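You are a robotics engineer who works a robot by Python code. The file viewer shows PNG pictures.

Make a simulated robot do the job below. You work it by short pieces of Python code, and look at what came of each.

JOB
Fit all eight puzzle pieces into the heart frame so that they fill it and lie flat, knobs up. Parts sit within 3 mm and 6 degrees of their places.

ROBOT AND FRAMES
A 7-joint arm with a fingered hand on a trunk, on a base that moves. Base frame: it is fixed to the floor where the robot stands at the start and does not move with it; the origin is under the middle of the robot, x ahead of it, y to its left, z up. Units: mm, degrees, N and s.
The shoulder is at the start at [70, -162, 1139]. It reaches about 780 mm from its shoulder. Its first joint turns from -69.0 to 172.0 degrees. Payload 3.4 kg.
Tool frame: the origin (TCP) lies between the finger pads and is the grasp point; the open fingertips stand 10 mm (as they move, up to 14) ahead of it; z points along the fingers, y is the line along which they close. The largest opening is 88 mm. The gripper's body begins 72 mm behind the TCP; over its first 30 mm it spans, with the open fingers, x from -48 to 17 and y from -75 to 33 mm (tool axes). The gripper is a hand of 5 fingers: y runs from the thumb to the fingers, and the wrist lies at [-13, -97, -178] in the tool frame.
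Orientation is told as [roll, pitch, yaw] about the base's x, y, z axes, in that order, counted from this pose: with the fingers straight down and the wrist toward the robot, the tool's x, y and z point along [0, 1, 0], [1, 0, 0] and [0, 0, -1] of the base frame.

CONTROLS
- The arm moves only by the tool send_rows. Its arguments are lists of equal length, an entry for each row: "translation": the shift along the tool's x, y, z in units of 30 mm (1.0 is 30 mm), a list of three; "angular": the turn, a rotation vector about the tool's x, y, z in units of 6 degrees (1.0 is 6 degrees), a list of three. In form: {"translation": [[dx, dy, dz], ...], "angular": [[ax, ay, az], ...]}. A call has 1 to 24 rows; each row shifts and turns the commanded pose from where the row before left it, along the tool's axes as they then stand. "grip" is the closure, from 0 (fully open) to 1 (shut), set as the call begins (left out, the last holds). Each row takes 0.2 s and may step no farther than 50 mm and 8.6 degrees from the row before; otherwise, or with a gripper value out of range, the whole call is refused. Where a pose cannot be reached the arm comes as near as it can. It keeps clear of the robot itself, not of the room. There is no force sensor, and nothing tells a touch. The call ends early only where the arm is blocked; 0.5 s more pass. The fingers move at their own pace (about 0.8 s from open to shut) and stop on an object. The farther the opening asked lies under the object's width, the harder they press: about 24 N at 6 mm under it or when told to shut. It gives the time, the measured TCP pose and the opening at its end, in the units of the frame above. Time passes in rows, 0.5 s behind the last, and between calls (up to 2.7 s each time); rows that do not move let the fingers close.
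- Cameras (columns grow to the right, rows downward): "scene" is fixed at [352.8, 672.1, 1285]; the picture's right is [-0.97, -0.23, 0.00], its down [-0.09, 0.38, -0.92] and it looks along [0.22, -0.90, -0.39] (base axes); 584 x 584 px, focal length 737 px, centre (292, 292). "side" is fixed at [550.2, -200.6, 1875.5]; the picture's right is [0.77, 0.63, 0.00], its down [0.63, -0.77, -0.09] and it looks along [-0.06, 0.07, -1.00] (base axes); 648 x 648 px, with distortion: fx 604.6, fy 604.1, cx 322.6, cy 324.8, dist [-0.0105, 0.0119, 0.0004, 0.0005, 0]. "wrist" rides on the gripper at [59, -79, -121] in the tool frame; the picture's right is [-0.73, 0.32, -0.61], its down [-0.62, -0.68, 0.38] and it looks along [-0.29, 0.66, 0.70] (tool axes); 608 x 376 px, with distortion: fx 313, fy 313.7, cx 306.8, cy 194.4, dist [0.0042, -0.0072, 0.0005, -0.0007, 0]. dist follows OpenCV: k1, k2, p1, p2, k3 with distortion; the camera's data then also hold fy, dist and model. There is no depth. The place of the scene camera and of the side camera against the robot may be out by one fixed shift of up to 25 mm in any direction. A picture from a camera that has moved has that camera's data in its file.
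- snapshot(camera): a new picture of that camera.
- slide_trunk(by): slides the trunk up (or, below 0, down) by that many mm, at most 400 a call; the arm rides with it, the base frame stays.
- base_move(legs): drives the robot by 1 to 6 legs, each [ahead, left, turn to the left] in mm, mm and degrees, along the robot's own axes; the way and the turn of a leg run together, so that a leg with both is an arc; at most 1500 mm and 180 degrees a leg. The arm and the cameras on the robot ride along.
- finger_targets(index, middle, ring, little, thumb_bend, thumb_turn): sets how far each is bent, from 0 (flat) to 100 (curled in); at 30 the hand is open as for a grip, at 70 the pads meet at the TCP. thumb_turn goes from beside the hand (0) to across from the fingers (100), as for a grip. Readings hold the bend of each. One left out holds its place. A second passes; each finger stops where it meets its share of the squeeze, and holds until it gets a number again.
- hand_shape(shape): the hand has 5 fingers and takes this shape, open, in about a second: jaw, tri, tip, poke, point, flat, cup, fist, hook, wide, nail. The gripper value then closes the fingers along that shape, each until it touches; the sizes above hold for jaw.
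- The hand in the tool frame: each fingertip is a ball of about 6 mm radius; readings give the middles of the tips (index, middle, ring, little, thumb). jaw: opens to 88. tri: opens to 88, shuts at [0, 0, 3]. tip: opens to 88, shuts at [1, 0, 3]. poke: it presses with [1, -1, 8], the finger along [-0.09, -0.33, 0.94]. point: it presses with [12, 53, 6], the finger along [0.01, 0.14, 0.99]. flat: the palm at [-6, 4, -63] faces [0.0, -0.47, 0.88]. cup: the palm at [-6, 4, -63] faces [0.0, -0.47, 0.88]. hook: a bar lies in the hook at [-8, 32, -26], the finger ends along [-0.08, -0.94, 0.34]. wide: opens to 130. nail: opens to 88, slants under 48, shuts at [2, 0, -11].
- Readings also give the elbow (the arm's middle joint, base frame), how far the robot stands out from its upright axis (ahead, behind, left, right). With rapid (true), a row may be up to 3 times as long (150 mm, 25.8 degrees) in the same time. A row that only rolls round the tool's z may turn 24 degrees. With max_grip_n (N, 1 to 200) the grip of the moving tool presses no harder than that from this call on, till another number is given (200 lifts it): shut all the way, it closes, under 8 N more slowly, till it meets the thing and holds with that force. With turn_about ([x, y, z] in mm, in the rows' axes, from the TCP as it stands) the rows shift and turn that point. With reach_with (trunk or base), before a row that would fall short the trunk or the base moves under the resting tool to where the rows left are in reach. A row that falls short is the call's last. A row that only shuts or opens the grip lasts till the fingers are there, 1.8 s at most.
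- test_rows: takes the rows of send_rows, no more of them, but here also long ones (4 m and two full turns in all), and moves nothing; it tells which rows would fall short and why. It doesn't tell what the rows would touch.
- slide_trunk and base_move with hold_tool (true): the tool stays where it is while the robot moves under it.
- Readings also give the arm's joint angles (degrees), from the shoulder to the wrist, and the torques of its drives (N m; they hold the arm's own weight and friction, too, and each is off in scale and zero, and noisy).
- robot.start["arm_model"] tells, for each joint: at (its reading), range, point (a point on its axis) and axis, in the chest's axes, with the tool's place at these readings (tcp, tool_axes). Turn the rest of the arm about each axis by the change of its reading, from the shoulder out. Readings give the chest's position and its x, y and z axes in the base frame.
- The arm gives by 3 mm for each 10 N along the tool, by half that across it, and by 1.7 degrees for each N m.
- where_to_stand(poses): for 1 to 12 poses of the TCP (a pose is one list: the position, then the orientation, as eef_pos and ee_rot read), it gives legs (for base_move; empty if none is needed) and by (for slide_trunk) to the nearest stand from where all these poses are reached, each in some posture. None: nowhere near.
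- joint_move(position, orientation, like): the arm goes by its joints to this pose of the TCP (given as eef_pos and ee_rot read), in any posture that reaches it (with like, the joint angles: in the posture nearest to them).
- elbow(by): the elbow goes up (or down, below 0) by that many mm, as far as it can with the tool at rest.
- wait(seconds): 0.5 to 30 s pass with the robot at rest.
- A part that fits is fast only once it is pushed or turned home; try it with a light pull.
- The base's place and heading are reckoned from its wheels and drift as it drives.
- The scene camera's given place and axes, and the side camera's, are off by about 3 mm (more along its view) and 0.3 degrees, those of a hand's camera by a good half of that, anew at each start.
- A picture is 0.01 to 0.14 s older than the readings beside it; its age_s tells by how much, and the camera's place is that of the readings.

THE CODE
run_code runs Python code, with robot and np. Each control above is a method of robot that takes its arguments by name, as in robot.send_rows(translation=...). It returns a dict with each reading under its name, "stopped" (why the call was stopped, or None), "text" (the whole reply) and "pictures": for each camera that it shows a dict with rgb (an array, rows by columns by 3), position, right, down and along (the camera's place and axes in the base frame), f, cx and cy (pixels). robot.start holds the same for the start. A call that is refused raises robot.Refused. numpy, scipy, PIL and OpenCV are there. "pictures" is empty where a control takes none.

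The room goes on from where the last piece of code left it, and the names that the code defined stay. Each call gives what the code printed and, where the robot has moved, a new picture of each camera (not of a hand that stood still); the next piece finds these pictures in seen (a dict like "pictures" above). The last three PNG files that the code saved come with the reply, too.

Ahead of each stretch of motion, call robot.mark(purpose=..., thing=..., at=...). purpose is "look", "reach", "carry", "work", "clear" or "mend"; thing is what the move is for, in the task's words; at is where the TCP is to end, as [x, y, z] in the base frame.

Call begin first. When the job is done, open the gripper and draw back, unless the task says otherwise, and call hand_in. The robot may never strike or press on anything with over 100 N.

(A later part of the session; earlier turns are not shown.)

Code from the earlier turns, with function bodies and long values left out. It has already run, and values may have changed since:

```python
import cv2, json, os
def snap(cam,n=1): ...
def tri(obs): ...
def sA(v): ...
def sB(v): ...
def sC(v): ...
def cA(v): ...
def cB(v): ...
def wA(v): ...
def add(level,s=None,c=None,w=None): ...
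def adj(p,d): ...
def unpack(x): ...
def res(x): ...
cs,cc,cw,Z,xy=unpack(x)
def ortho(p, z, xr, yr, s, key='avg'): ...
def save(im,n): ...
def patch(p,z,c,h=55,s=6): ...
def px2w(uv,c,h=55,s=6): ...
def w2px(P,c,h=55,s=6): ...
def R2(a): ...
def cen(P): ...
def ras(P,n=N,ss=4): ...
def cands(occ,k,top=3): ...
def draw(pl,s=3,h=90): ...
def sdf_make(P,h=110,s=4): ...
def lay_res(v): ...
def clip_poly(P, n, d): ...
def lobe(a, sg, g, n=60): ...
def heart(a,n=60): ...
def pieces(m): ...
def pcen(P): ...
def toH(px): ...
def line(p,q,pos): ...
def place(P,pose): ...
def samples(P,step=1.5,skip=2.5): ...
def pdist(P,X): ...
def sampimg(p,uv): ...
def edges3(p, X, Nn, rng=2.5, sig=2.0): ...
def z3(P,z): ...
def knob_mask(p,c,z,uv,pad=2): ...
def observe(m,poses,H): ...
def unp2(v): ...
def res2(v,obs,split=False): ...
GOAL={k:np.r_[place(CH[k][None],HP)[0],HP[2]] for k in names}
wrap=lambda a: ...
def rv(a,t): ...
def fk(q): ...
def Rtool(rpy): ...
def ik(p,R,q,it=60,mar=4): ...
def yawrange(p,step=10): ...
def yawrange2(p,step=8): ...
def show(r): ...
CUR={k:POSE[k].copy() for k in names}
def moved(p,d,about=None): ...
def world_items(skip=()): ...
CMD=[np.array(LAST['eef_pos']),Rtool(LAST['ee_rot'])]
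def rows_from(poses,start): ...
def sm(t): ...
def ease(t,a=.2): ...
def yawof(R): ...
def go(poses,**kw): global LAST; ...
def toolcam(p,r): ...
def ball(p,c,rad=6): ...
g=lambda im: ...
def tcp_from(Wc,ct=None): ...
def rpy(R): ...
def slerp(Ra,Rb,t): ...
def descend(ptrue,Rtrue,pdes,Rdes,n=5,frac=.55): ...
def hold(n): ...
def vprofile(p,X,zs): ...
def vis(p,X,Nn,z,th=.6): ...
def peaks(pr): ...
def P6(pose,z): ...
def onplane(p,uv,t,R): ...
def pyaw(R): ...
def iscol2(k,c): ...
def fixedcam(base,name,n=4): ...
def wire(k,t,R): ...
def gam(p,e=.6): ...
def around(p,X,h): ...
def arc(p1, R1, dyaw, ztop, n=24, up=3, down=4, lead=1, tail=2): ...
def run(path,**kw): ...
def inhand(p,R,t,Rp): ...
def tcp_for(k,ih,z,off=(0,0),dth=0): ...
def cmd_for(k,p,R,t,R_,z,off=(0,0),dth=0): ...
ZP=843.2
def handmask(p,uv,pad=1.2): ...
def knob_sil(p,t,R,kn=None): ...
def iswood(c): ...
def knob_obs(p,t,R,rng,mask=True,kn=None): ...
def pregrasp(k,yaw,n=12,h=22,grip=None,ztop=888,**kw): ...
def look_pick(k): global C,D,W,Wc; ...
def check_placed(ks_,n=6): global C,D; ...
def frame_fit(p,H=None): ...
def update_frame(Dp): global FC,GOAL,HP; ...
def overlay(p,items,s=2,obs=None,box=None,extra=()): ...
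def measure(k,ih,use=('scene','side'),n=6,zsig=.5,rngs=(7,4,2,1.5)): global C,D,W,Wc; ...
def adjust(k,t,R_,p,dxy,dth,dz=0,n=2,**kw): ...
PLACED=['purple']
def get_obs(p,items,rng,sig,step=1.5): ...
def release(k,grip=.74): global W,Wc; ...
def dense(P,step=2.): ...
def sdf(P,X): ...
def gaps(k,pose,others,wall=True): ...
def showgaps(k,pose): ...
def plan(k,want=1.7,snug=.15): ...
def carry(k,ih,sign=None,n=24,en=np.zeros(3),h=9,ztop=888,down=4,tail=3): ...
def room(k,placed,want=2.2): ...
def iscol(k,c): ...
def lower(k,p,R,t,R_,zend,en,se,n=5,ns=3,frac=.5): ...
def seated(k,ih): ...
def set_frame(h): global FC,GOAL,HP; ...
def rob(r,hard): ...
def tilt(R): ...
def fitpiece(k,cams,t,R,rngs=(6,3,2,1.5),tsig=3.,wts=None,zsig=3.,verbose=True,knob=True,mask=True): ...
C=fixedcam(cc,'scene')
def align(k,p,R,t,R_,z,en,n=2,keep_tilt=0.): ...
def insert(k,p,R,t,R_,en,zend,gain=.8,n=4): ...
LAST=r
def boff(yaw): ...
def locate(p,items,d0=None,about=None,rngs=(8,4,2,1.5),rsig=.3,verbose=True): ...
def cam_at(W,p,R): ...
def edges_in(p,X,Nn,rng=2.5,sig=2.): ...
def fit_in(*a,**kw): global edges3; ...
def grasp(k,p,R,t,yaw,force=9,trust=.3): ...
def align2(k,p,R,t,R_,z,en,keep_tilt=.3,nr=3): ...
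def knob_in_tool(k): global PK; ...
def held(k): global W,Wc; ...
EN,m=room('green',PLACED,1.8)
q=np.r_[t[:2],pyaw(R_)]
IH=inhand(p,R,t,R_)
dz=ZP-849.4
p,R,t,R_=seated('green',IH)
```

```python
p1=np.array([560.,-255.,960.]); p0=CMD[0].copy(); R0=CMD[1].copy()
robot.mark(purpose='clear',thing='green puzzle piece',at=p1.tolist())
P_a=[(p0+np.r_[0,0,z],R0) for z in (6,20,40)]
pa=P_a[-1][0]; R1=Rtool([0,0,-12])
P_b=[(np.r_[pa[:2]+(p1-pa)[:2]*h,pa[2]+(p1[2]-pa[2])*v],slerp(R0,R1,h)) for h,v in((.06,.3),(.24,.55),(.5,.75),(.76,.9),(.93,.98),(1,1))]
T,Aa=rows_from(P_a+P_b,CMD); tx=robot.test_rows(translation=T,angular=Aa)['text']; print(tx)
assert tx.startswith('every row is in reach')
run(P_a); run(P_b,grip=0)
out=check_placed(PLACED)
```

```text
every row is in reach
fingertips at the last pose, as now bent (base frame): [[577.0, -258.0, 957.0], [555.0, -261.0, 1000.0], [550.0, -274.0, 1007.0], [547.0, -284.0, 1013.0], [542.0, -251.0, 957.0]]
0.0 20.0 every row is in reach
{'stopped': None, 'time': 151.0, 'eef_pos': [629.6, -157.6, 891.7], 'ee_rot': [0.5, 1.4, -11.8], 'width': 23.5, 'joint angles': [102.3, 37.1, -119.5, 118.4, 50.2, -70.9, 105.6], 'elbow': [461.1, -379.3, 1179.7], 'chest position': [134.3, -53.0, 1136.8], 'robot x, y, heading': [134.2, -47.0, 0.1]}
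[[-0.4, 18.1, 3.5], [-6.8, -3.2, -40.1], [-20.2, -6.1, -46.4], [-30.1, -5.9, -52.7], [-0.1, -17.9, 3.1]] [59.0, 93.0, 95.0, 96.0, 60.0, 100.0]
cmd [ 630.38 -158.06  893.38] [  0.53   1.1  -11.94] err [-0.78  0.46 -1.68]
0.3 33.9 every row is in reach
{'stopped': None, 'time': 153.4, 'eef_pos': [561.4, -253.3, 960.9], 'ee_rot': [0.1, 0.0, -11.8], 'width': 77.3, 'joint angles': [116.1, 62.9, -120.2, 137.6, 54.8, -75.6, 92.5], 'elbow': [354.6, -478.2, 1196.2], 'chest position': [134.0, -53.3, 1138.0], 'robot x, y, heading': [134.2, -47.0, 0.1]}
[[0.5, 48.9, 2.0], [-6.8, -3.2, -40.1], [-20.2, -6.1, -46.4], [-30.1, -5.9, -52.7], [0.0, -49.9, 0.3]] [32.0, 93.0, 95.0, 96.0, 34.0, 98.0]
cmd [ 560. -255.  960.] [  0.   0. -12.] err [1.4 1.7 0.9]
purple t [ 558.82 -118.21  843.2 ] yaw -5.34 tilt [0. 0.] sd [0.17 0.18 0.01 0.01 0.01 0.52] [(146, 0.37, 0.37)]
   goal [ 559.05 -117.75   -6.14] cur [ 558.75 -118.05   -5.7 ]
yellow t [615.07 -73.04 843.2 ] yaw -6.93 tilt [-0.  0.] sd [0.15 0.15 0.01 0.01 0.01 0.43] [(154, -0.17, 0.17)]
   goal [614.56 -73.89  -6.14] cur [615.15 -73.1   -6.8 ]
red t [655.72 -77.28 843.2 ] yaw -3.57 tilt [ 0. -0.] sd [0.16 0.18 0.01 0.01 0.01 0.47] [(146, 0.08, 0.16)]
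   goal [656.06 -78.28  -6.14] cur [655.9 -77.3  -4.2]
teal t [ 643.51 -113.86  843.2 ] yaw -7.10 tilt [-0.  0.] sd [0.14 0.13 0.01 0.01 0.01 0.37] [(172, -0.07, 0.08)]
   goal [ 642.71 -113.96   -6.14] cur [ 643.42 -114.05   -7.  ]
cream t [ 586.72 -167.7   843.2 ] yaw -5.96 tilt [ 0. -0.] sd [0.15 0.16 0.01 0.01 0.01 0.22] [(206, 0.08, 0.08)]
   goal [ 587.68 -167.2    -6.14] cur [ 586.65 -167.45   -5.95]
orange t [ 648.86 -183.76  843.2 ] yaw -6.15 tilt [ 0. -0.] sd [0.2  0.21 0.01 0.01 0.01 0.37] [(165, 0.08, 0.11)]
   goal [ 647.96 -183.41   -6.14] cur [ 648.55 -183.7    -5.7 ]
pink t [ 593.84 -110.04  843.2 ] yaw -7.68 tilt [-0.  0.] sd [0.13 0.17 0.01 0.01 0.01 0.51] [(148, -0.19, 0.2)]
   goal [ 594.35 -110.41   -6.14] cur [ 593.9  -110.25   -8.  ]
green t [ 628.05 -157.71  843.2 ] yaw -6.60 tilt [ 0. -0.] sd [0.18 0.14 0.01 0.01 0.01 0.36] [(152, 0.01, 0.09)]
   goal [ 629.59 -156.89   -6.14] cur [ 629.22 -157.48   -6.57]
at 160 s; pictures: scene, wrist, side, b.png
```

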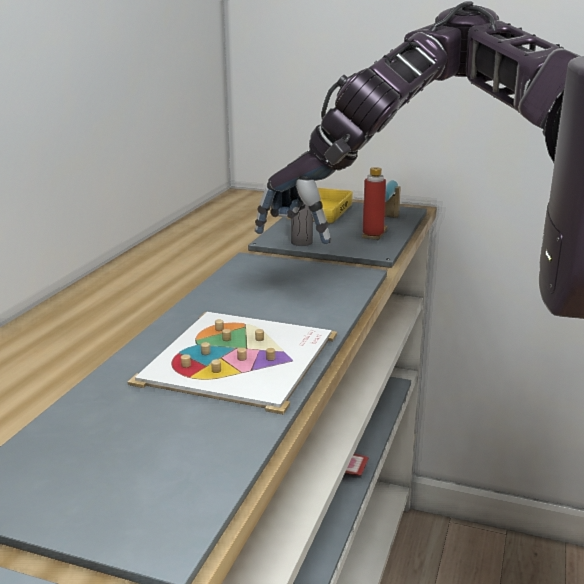

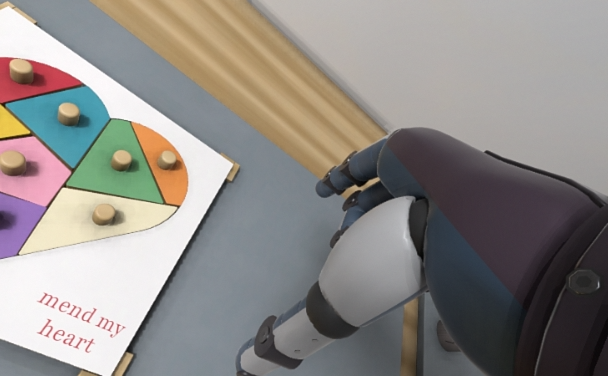

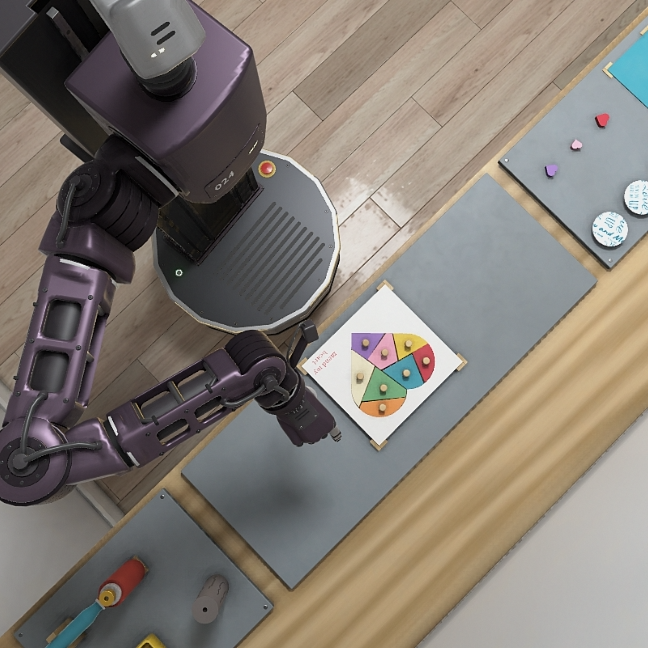

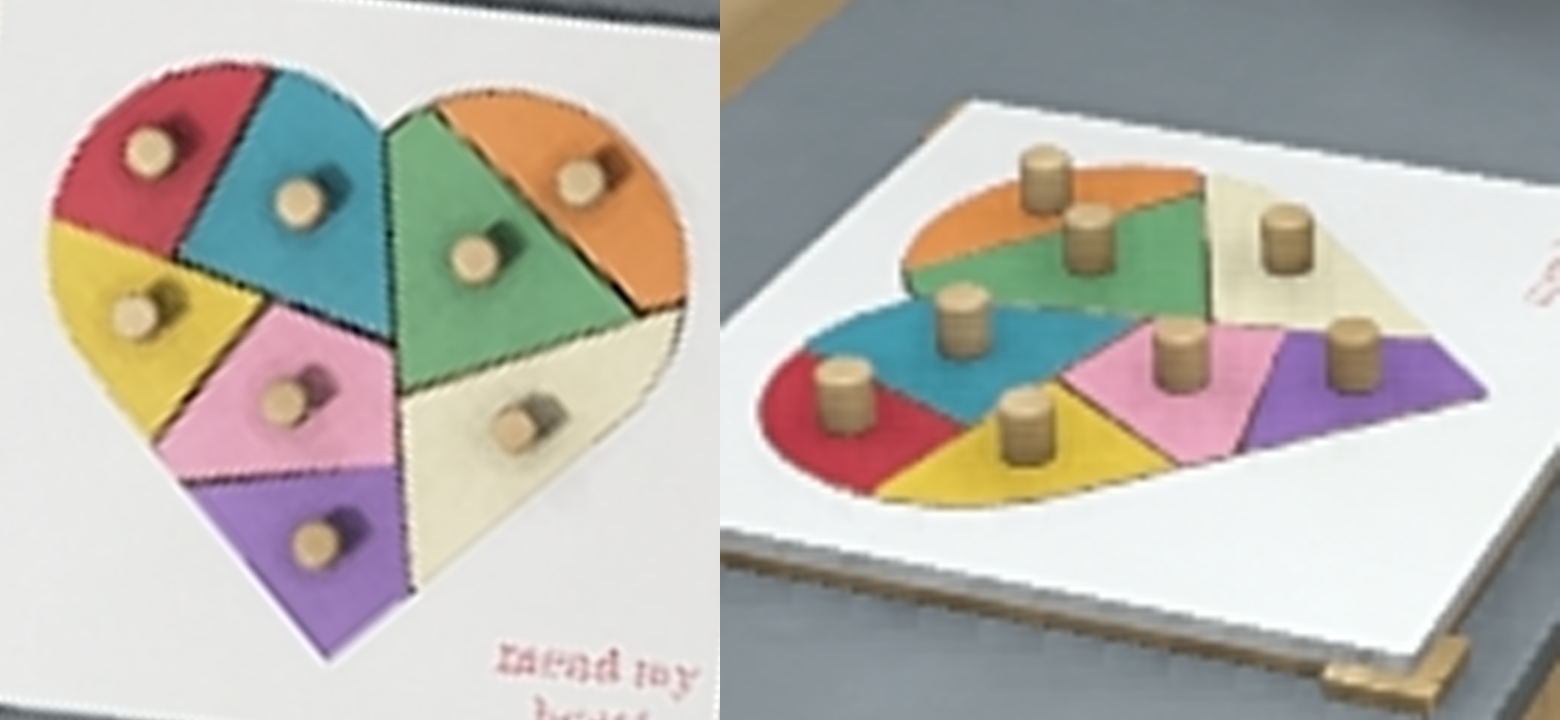

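```python
update_frame(D)
for k in PLACED:
    t_,R__,_=out[k]; q=np.r_[t_[:2],pyaw(R__)]; CUR[k]=q
    e=q-GOAL[k]; print(k,'off mm',round(float(np.hypot(*e[:2])),2),'deg',round(float(e[2]),2))
W=snap('wrist',6); d,Wc,obs=locate(W,world_items([]),about=np.array(LAST['eef_pos']),rngs=(10,5,3,2),rsig=.1)
for k in PLACED:
    try:
        print(k,end=' '); fitpiece(k,[Wc,C,D],*P6(CUR[k],ZP),wts=[1,.5,.5],tsig=1.5,zsig=1.,rngs=(3,2,1.5))
    except Exception as e: print(e)
save(cv2.resize(W['rgb'][45:300,0:250].astype(np.uint8),None,fx=4,fy=4,interpolation=cv2.INTER_CUBIC),'a.png')
s0=robot.start['pictures']
save(np.hstack([s0['side']['rgb'],D['rgb'].astype(np.uint8)]),'b.png')
save(np.hstack([s0['scene']['rgb'],C['rgb'].astype(np.uint8)]),'c.png')
```

```text
frame [ 595.71 -126.32   -6.14] 753
purple off mm 0.49 deg 0.8
yellow off mm 1.02 deg -0.79
red off mm 1.13 deg 2.57
teal off mm 0.77 deg -0.95
cream off mm 1.1 deg 0.19
orange off mm 0.91 deg -0.01
pink off mm 0.71 deg -1.53
green off mm 1.75 deg -0.46
cam [ 1.93  1.06  0.64 -0.    0.18  0.  ] [('pink', 53, -0.06, 0.12), ('purple', 32, 1.3, 1.3), ('green', 115, 0.53, 0.53), ('teal', 116, 0.37, 0.39), ('yellow', 20, 0.04, 0.06), ('red', 56, -0.08, 0.49), ('cream', 139, 0.22, 0.22), ('orange', 110, 0.39, 0.54), ('white', 280, 0.09, 0.11)]
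purple purple t [ 559.25 -118.79  843.68] yaw -6.26 tilt [ 2.58 -1.35] sd [0.17 0.09 0.38 1.11 1.   0.42] [(51, 0.07, 0.18), (78, 0.0, 0.07), (140, 0.25, 0.25)]
yellow yellow t [615.25 -73.02 842.84] yaw -6.70 tilt [-0.07 -0.09] sd [0.18 0.14 0.28 0.85 0.81 0.54] [(30, 0.0, 0.06), (71, -0.01, 0.04), (154, -0.09, 0.1), (3, -0.19, 0.94)]
red red t [655.42 -77.31 843.22] yaw -3.23 tilt [0.78 0.49] sd [0.17 0.11 0.24 0.59 0.46 0.44] [(85, -0.01, 0.19), (51, -0.11, 0.16), (146, 0.08, 0.11), (48, 0.14, 0.21)]
teal teal t [ 643.19 -113.96  843.21] yaw -6.64 tilt [ 1.17 -0.44] sd [0.15 0.07 0.24 0.31 0.27 0.15] [(172, 0.11, 0.13), (50, -0.1, 0.12), (170, -0.05, 0.08), (38, 0.12, 0.17)]
cream cream t [ 586.41 -167.27  843.52] yaw -6.10 tilt [ 0.37 -1.8 ] sd [0.09 0.05 0.22 0.44 0.44 0.13] [(210, 0.13, 0.16), (63, -0.09, 0.09), (205, 0.04, 0.07), (47, 0.0, 0.32)]
orange orange t [ 648.68 -183.92  842.47] yaw -5.72 tilt [-0.83 -1.26] sd [0.18 0.08 0.28 0.49 0.45 0.26] [(166, 0.05, 0.07), (75, -0.09, 0.09), (165, 0.02, 0.05), (40, 0.0, 0.16)]
pink pink t [ 593.82 -110.26  843.52] yaw -7.74 tilt [0.83 1.15] sd [0.14 0.09 0.33 0.51 0.42 0.32] [(82, 0.0, 0.06), (36, -0.05, 0.08), (148, -0.09, 0.09), (51, 0.06, 0.17)]
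green green t [ 627.92 -157.69  844.85] yaw -6.93 tilt [ 0.17 -2.44] sd [0.16 0.06 0.29 0.48 0.44 0.15] [(173, 0.12, 0.19), (82, -0.0, 0.15), (152, -0.02, 0.05), (38, -0.03, 0.23)]
at 164 s; pictures: a.png, b.png, c.png
```

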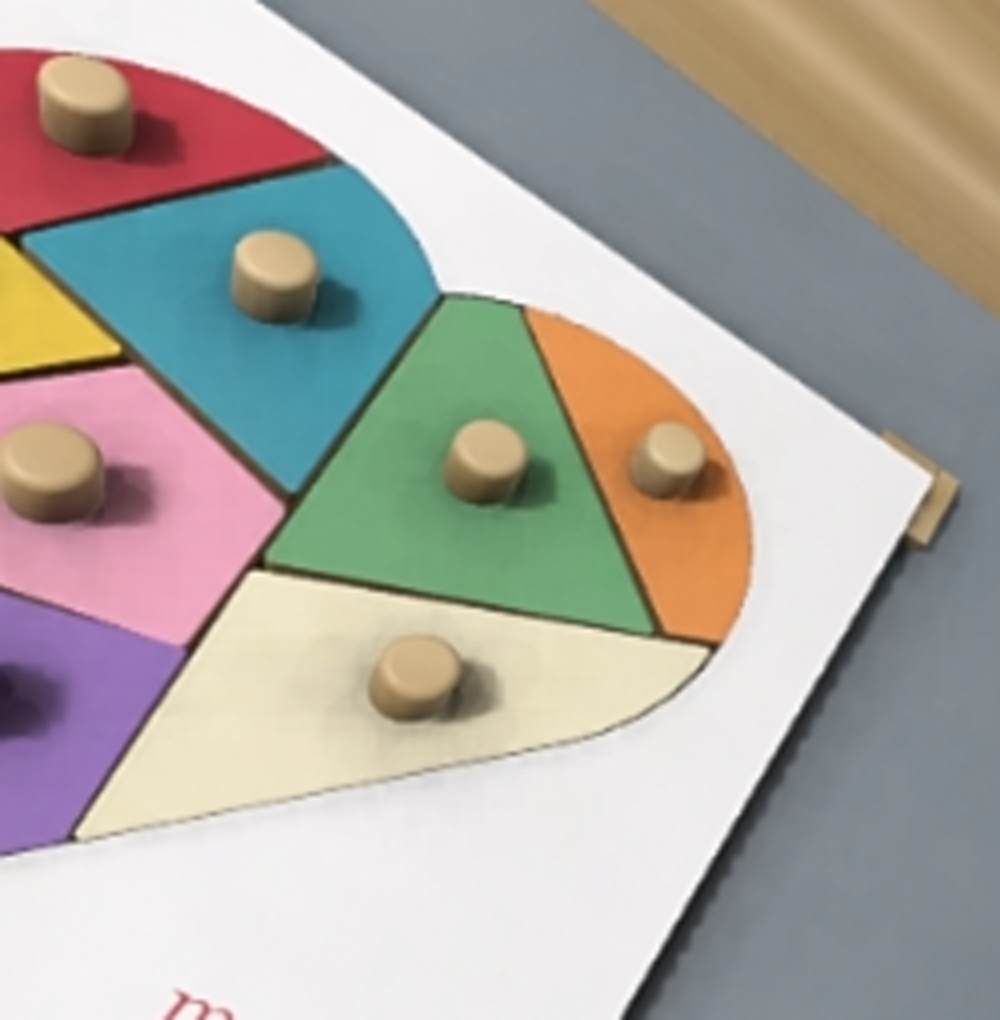

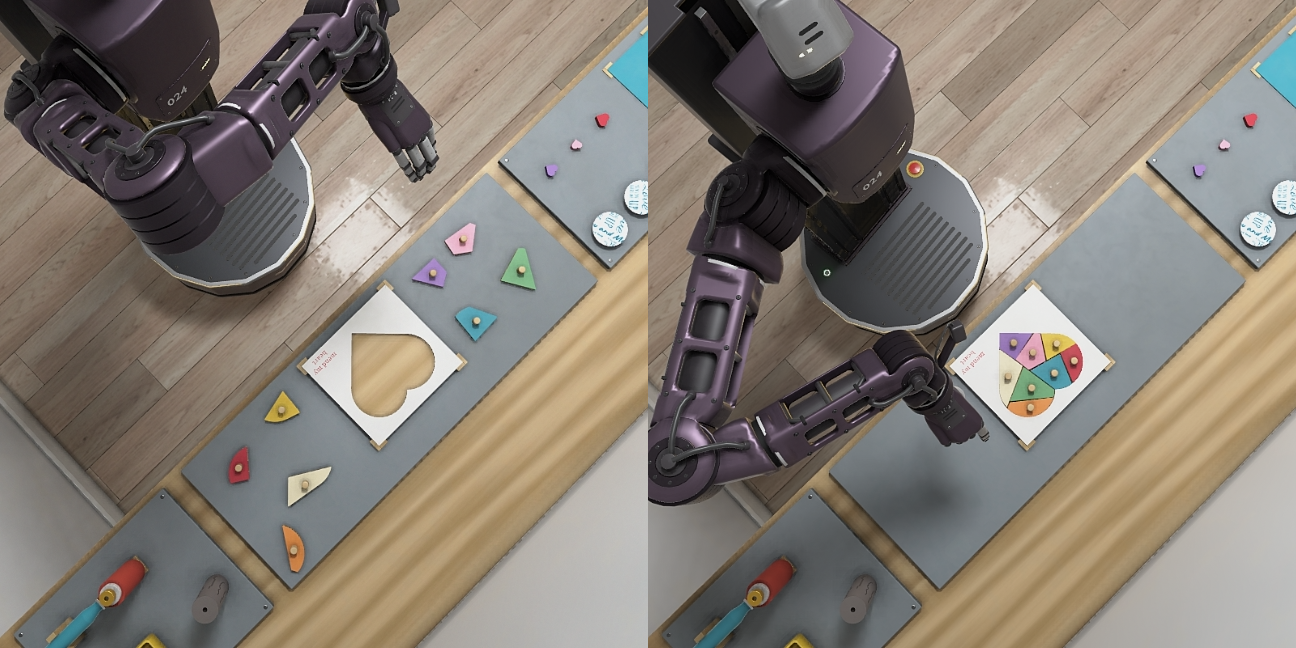

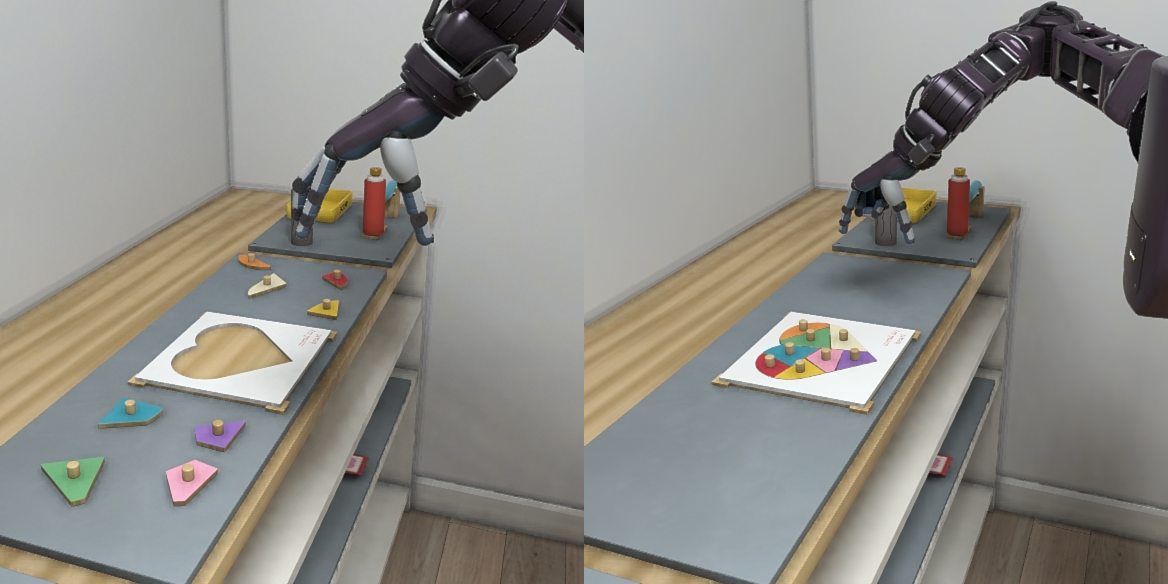

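```python
C=fixedcam(cc,'scene',14); D=fixedcam(cs,'side',10); W=snap('wrist',8)
d,Wc,obs=locate(W,world_items(['green']),about=np.array(LAST['eef_pos']),rngs=(10,5,3,2),rsig=.1)
for cams,w in(([Wc,D],[1,.5]),([C,D],[1,1]),([Wc,C,D],[1,.5,.5])):
    fitpiece('green',cams,*P6(CUR['green'],ZP),wts=w,tsig=1.5,zsig=1.,rngs=(3,2,1.5))
t0,R0=P6(CUR['green'],ZP)
save(cv2.resize(np.clip(C['rgb'][312:365,185:270],0,255).astype(np.uint8),None,fx=16,fy=16,interpolation=cv2.INTER_LANCZOS4),'a.png')
save(overlay(gam(C,.9),world_items(['green']),16,[],(185,312,270,365),wire('green',t0,R0)[:3]),'b.png')
save(overlay(gam(Wc,.8),world_items(['green']),10,[],(55,105,195,220),wire('green',t0,R0)[:3]),'c.png')
```

```text
cam [ 1.97  1.16  0.87 -0.04  0.19  0.02] [('pink', 53, -0.04, 0.13), ('purple', 32, 1.25, 1.25), ('teal', 116, 0.35, 0.38), ('yellow', 20, 0.0, 0.12), ('red', 56, -0.16, 0.45), ('cream', 139, 0.28, 0.28), ('orange', 110, 0.36, 0.5), ('white', 281, 0.12, 0.14)]
green t [ 627.65 -157.73  845.58] yaw -7.04 tilt [-0.2  -2.76] sd [0.24 0.08 0.42 0.51 0.45 0.15] [(165, 0.09, 0.13), (151, -0.02, 0.05), (38, -0.04, 0.21)]
green t [ 628.23 -157.58  843.37] yaw -6.77 tilt [-1.86 -0.19] sd [0.17 0.14 0.3  0.74 0.7  0.36] [(46, 0.01, 0.12), (148, -0.01, 0.1), (24, 0.05, 0.4)]
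green t [ 627.87 -157.63  844.84] yaw -6.71 tilt [ 0.2  -1.88] sd [0.16 0.06 0.29 0.48 0.45 0.16] [(174, 0.15, 0.22), (83, 0.0, 0.13), (150, -0.02, 0.06), (38, -0.04, 0.24)]
at 183 s; pictures: a.png, b.png, c.png
```

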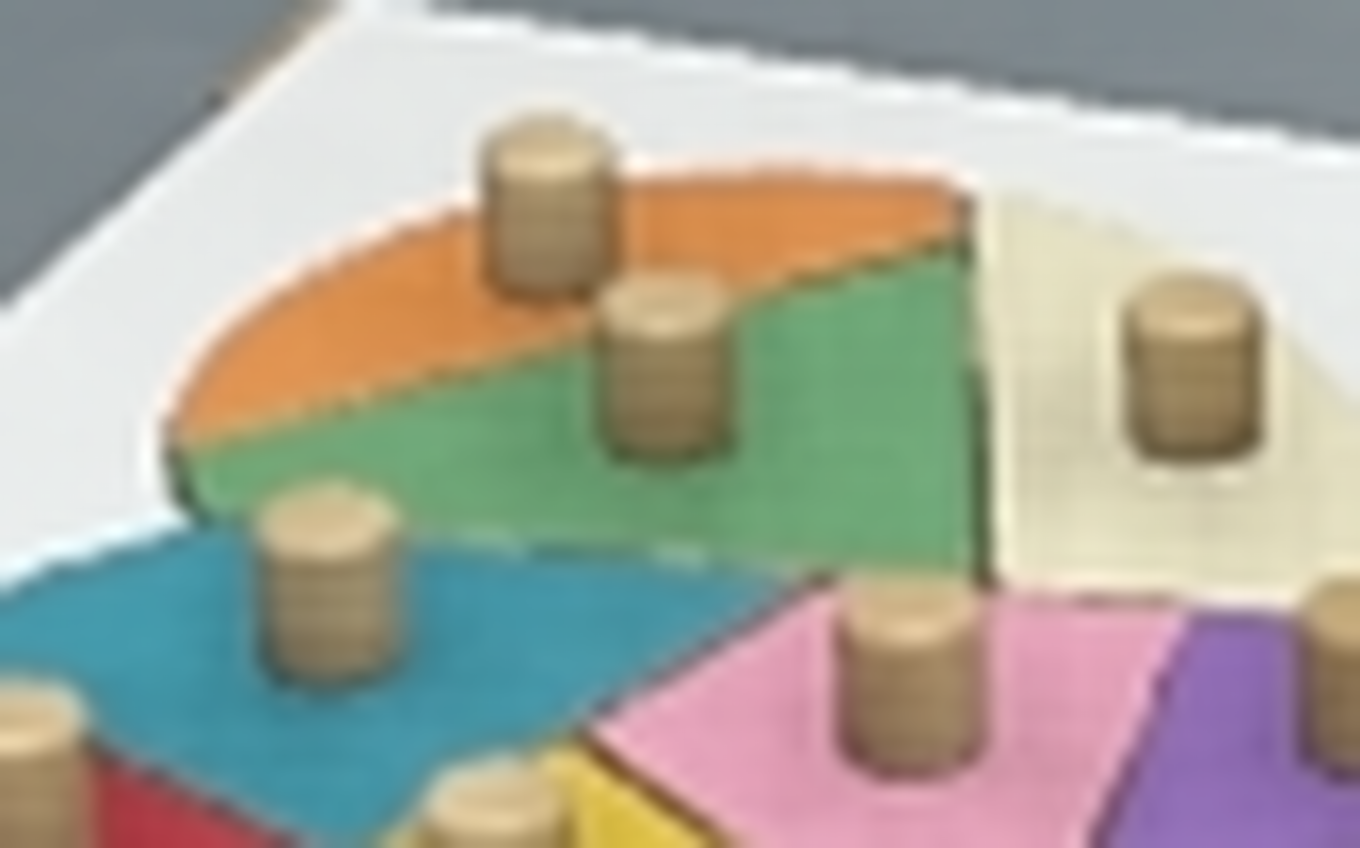

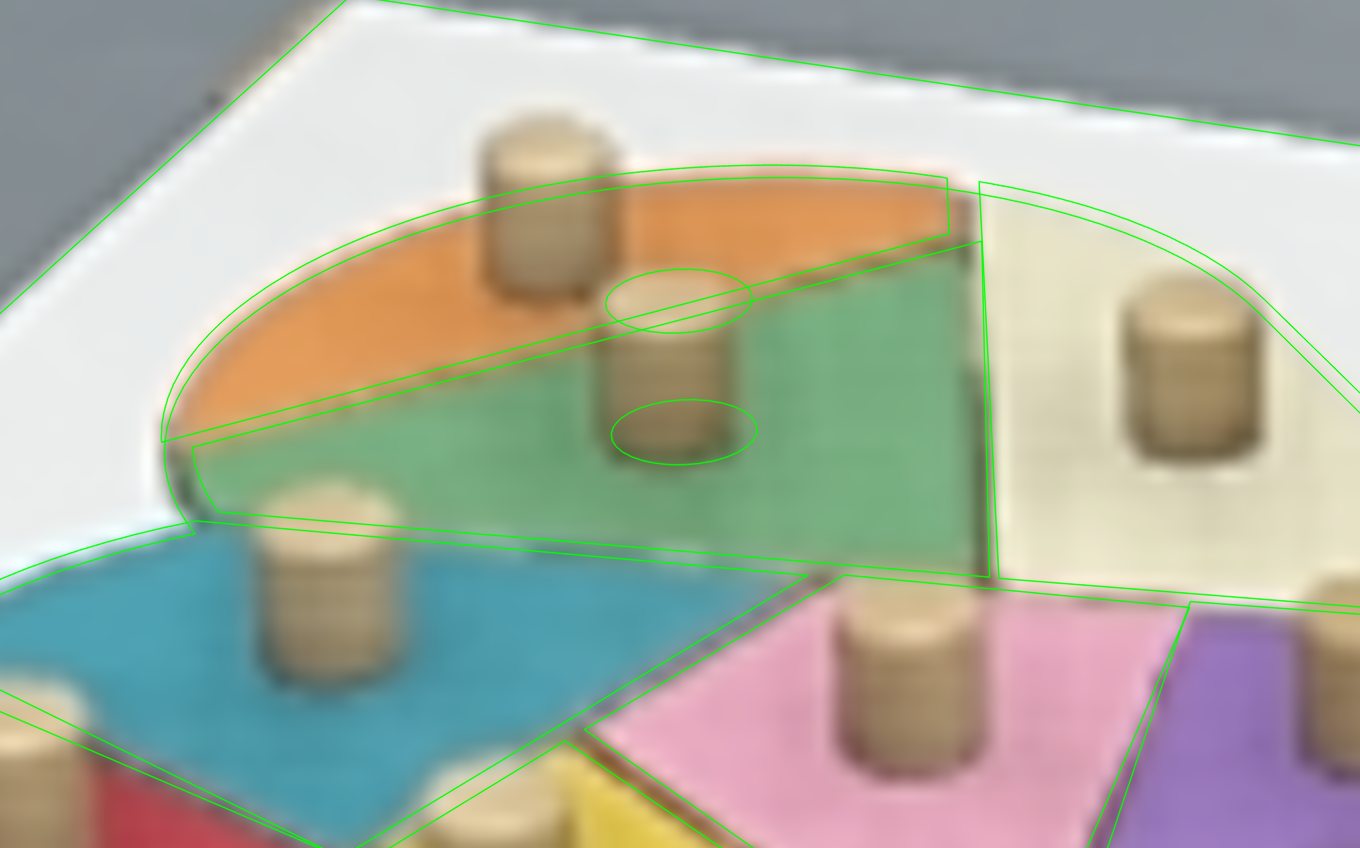

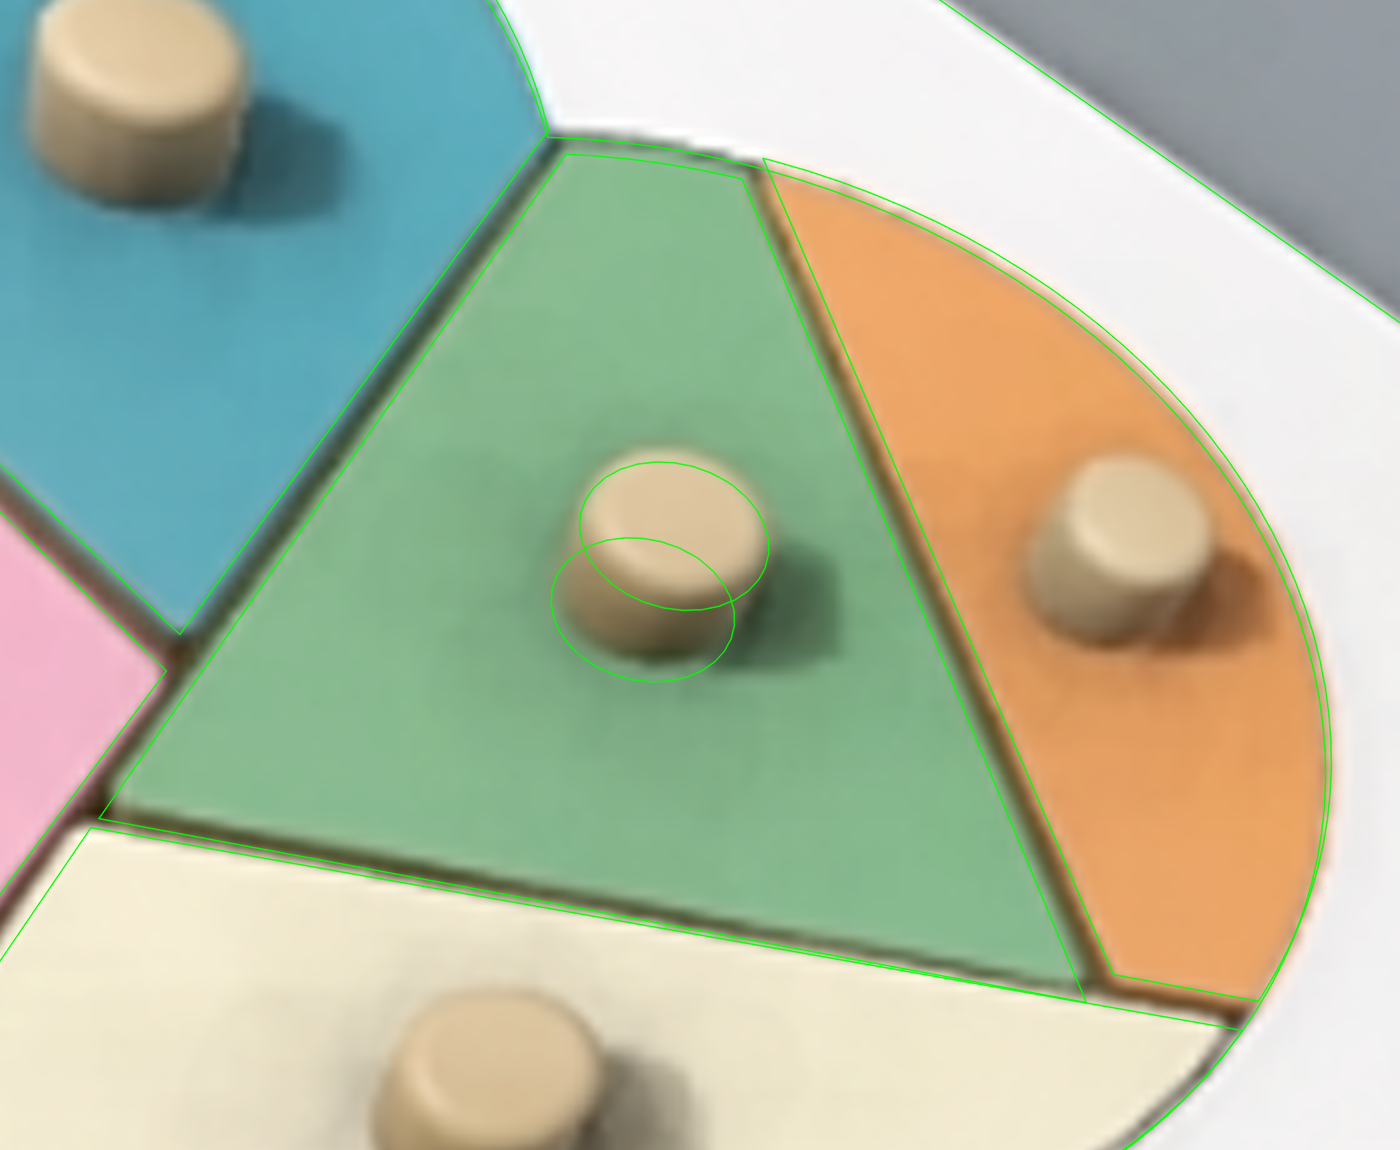

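Request:
hand_in()

```text
Handed in.
```

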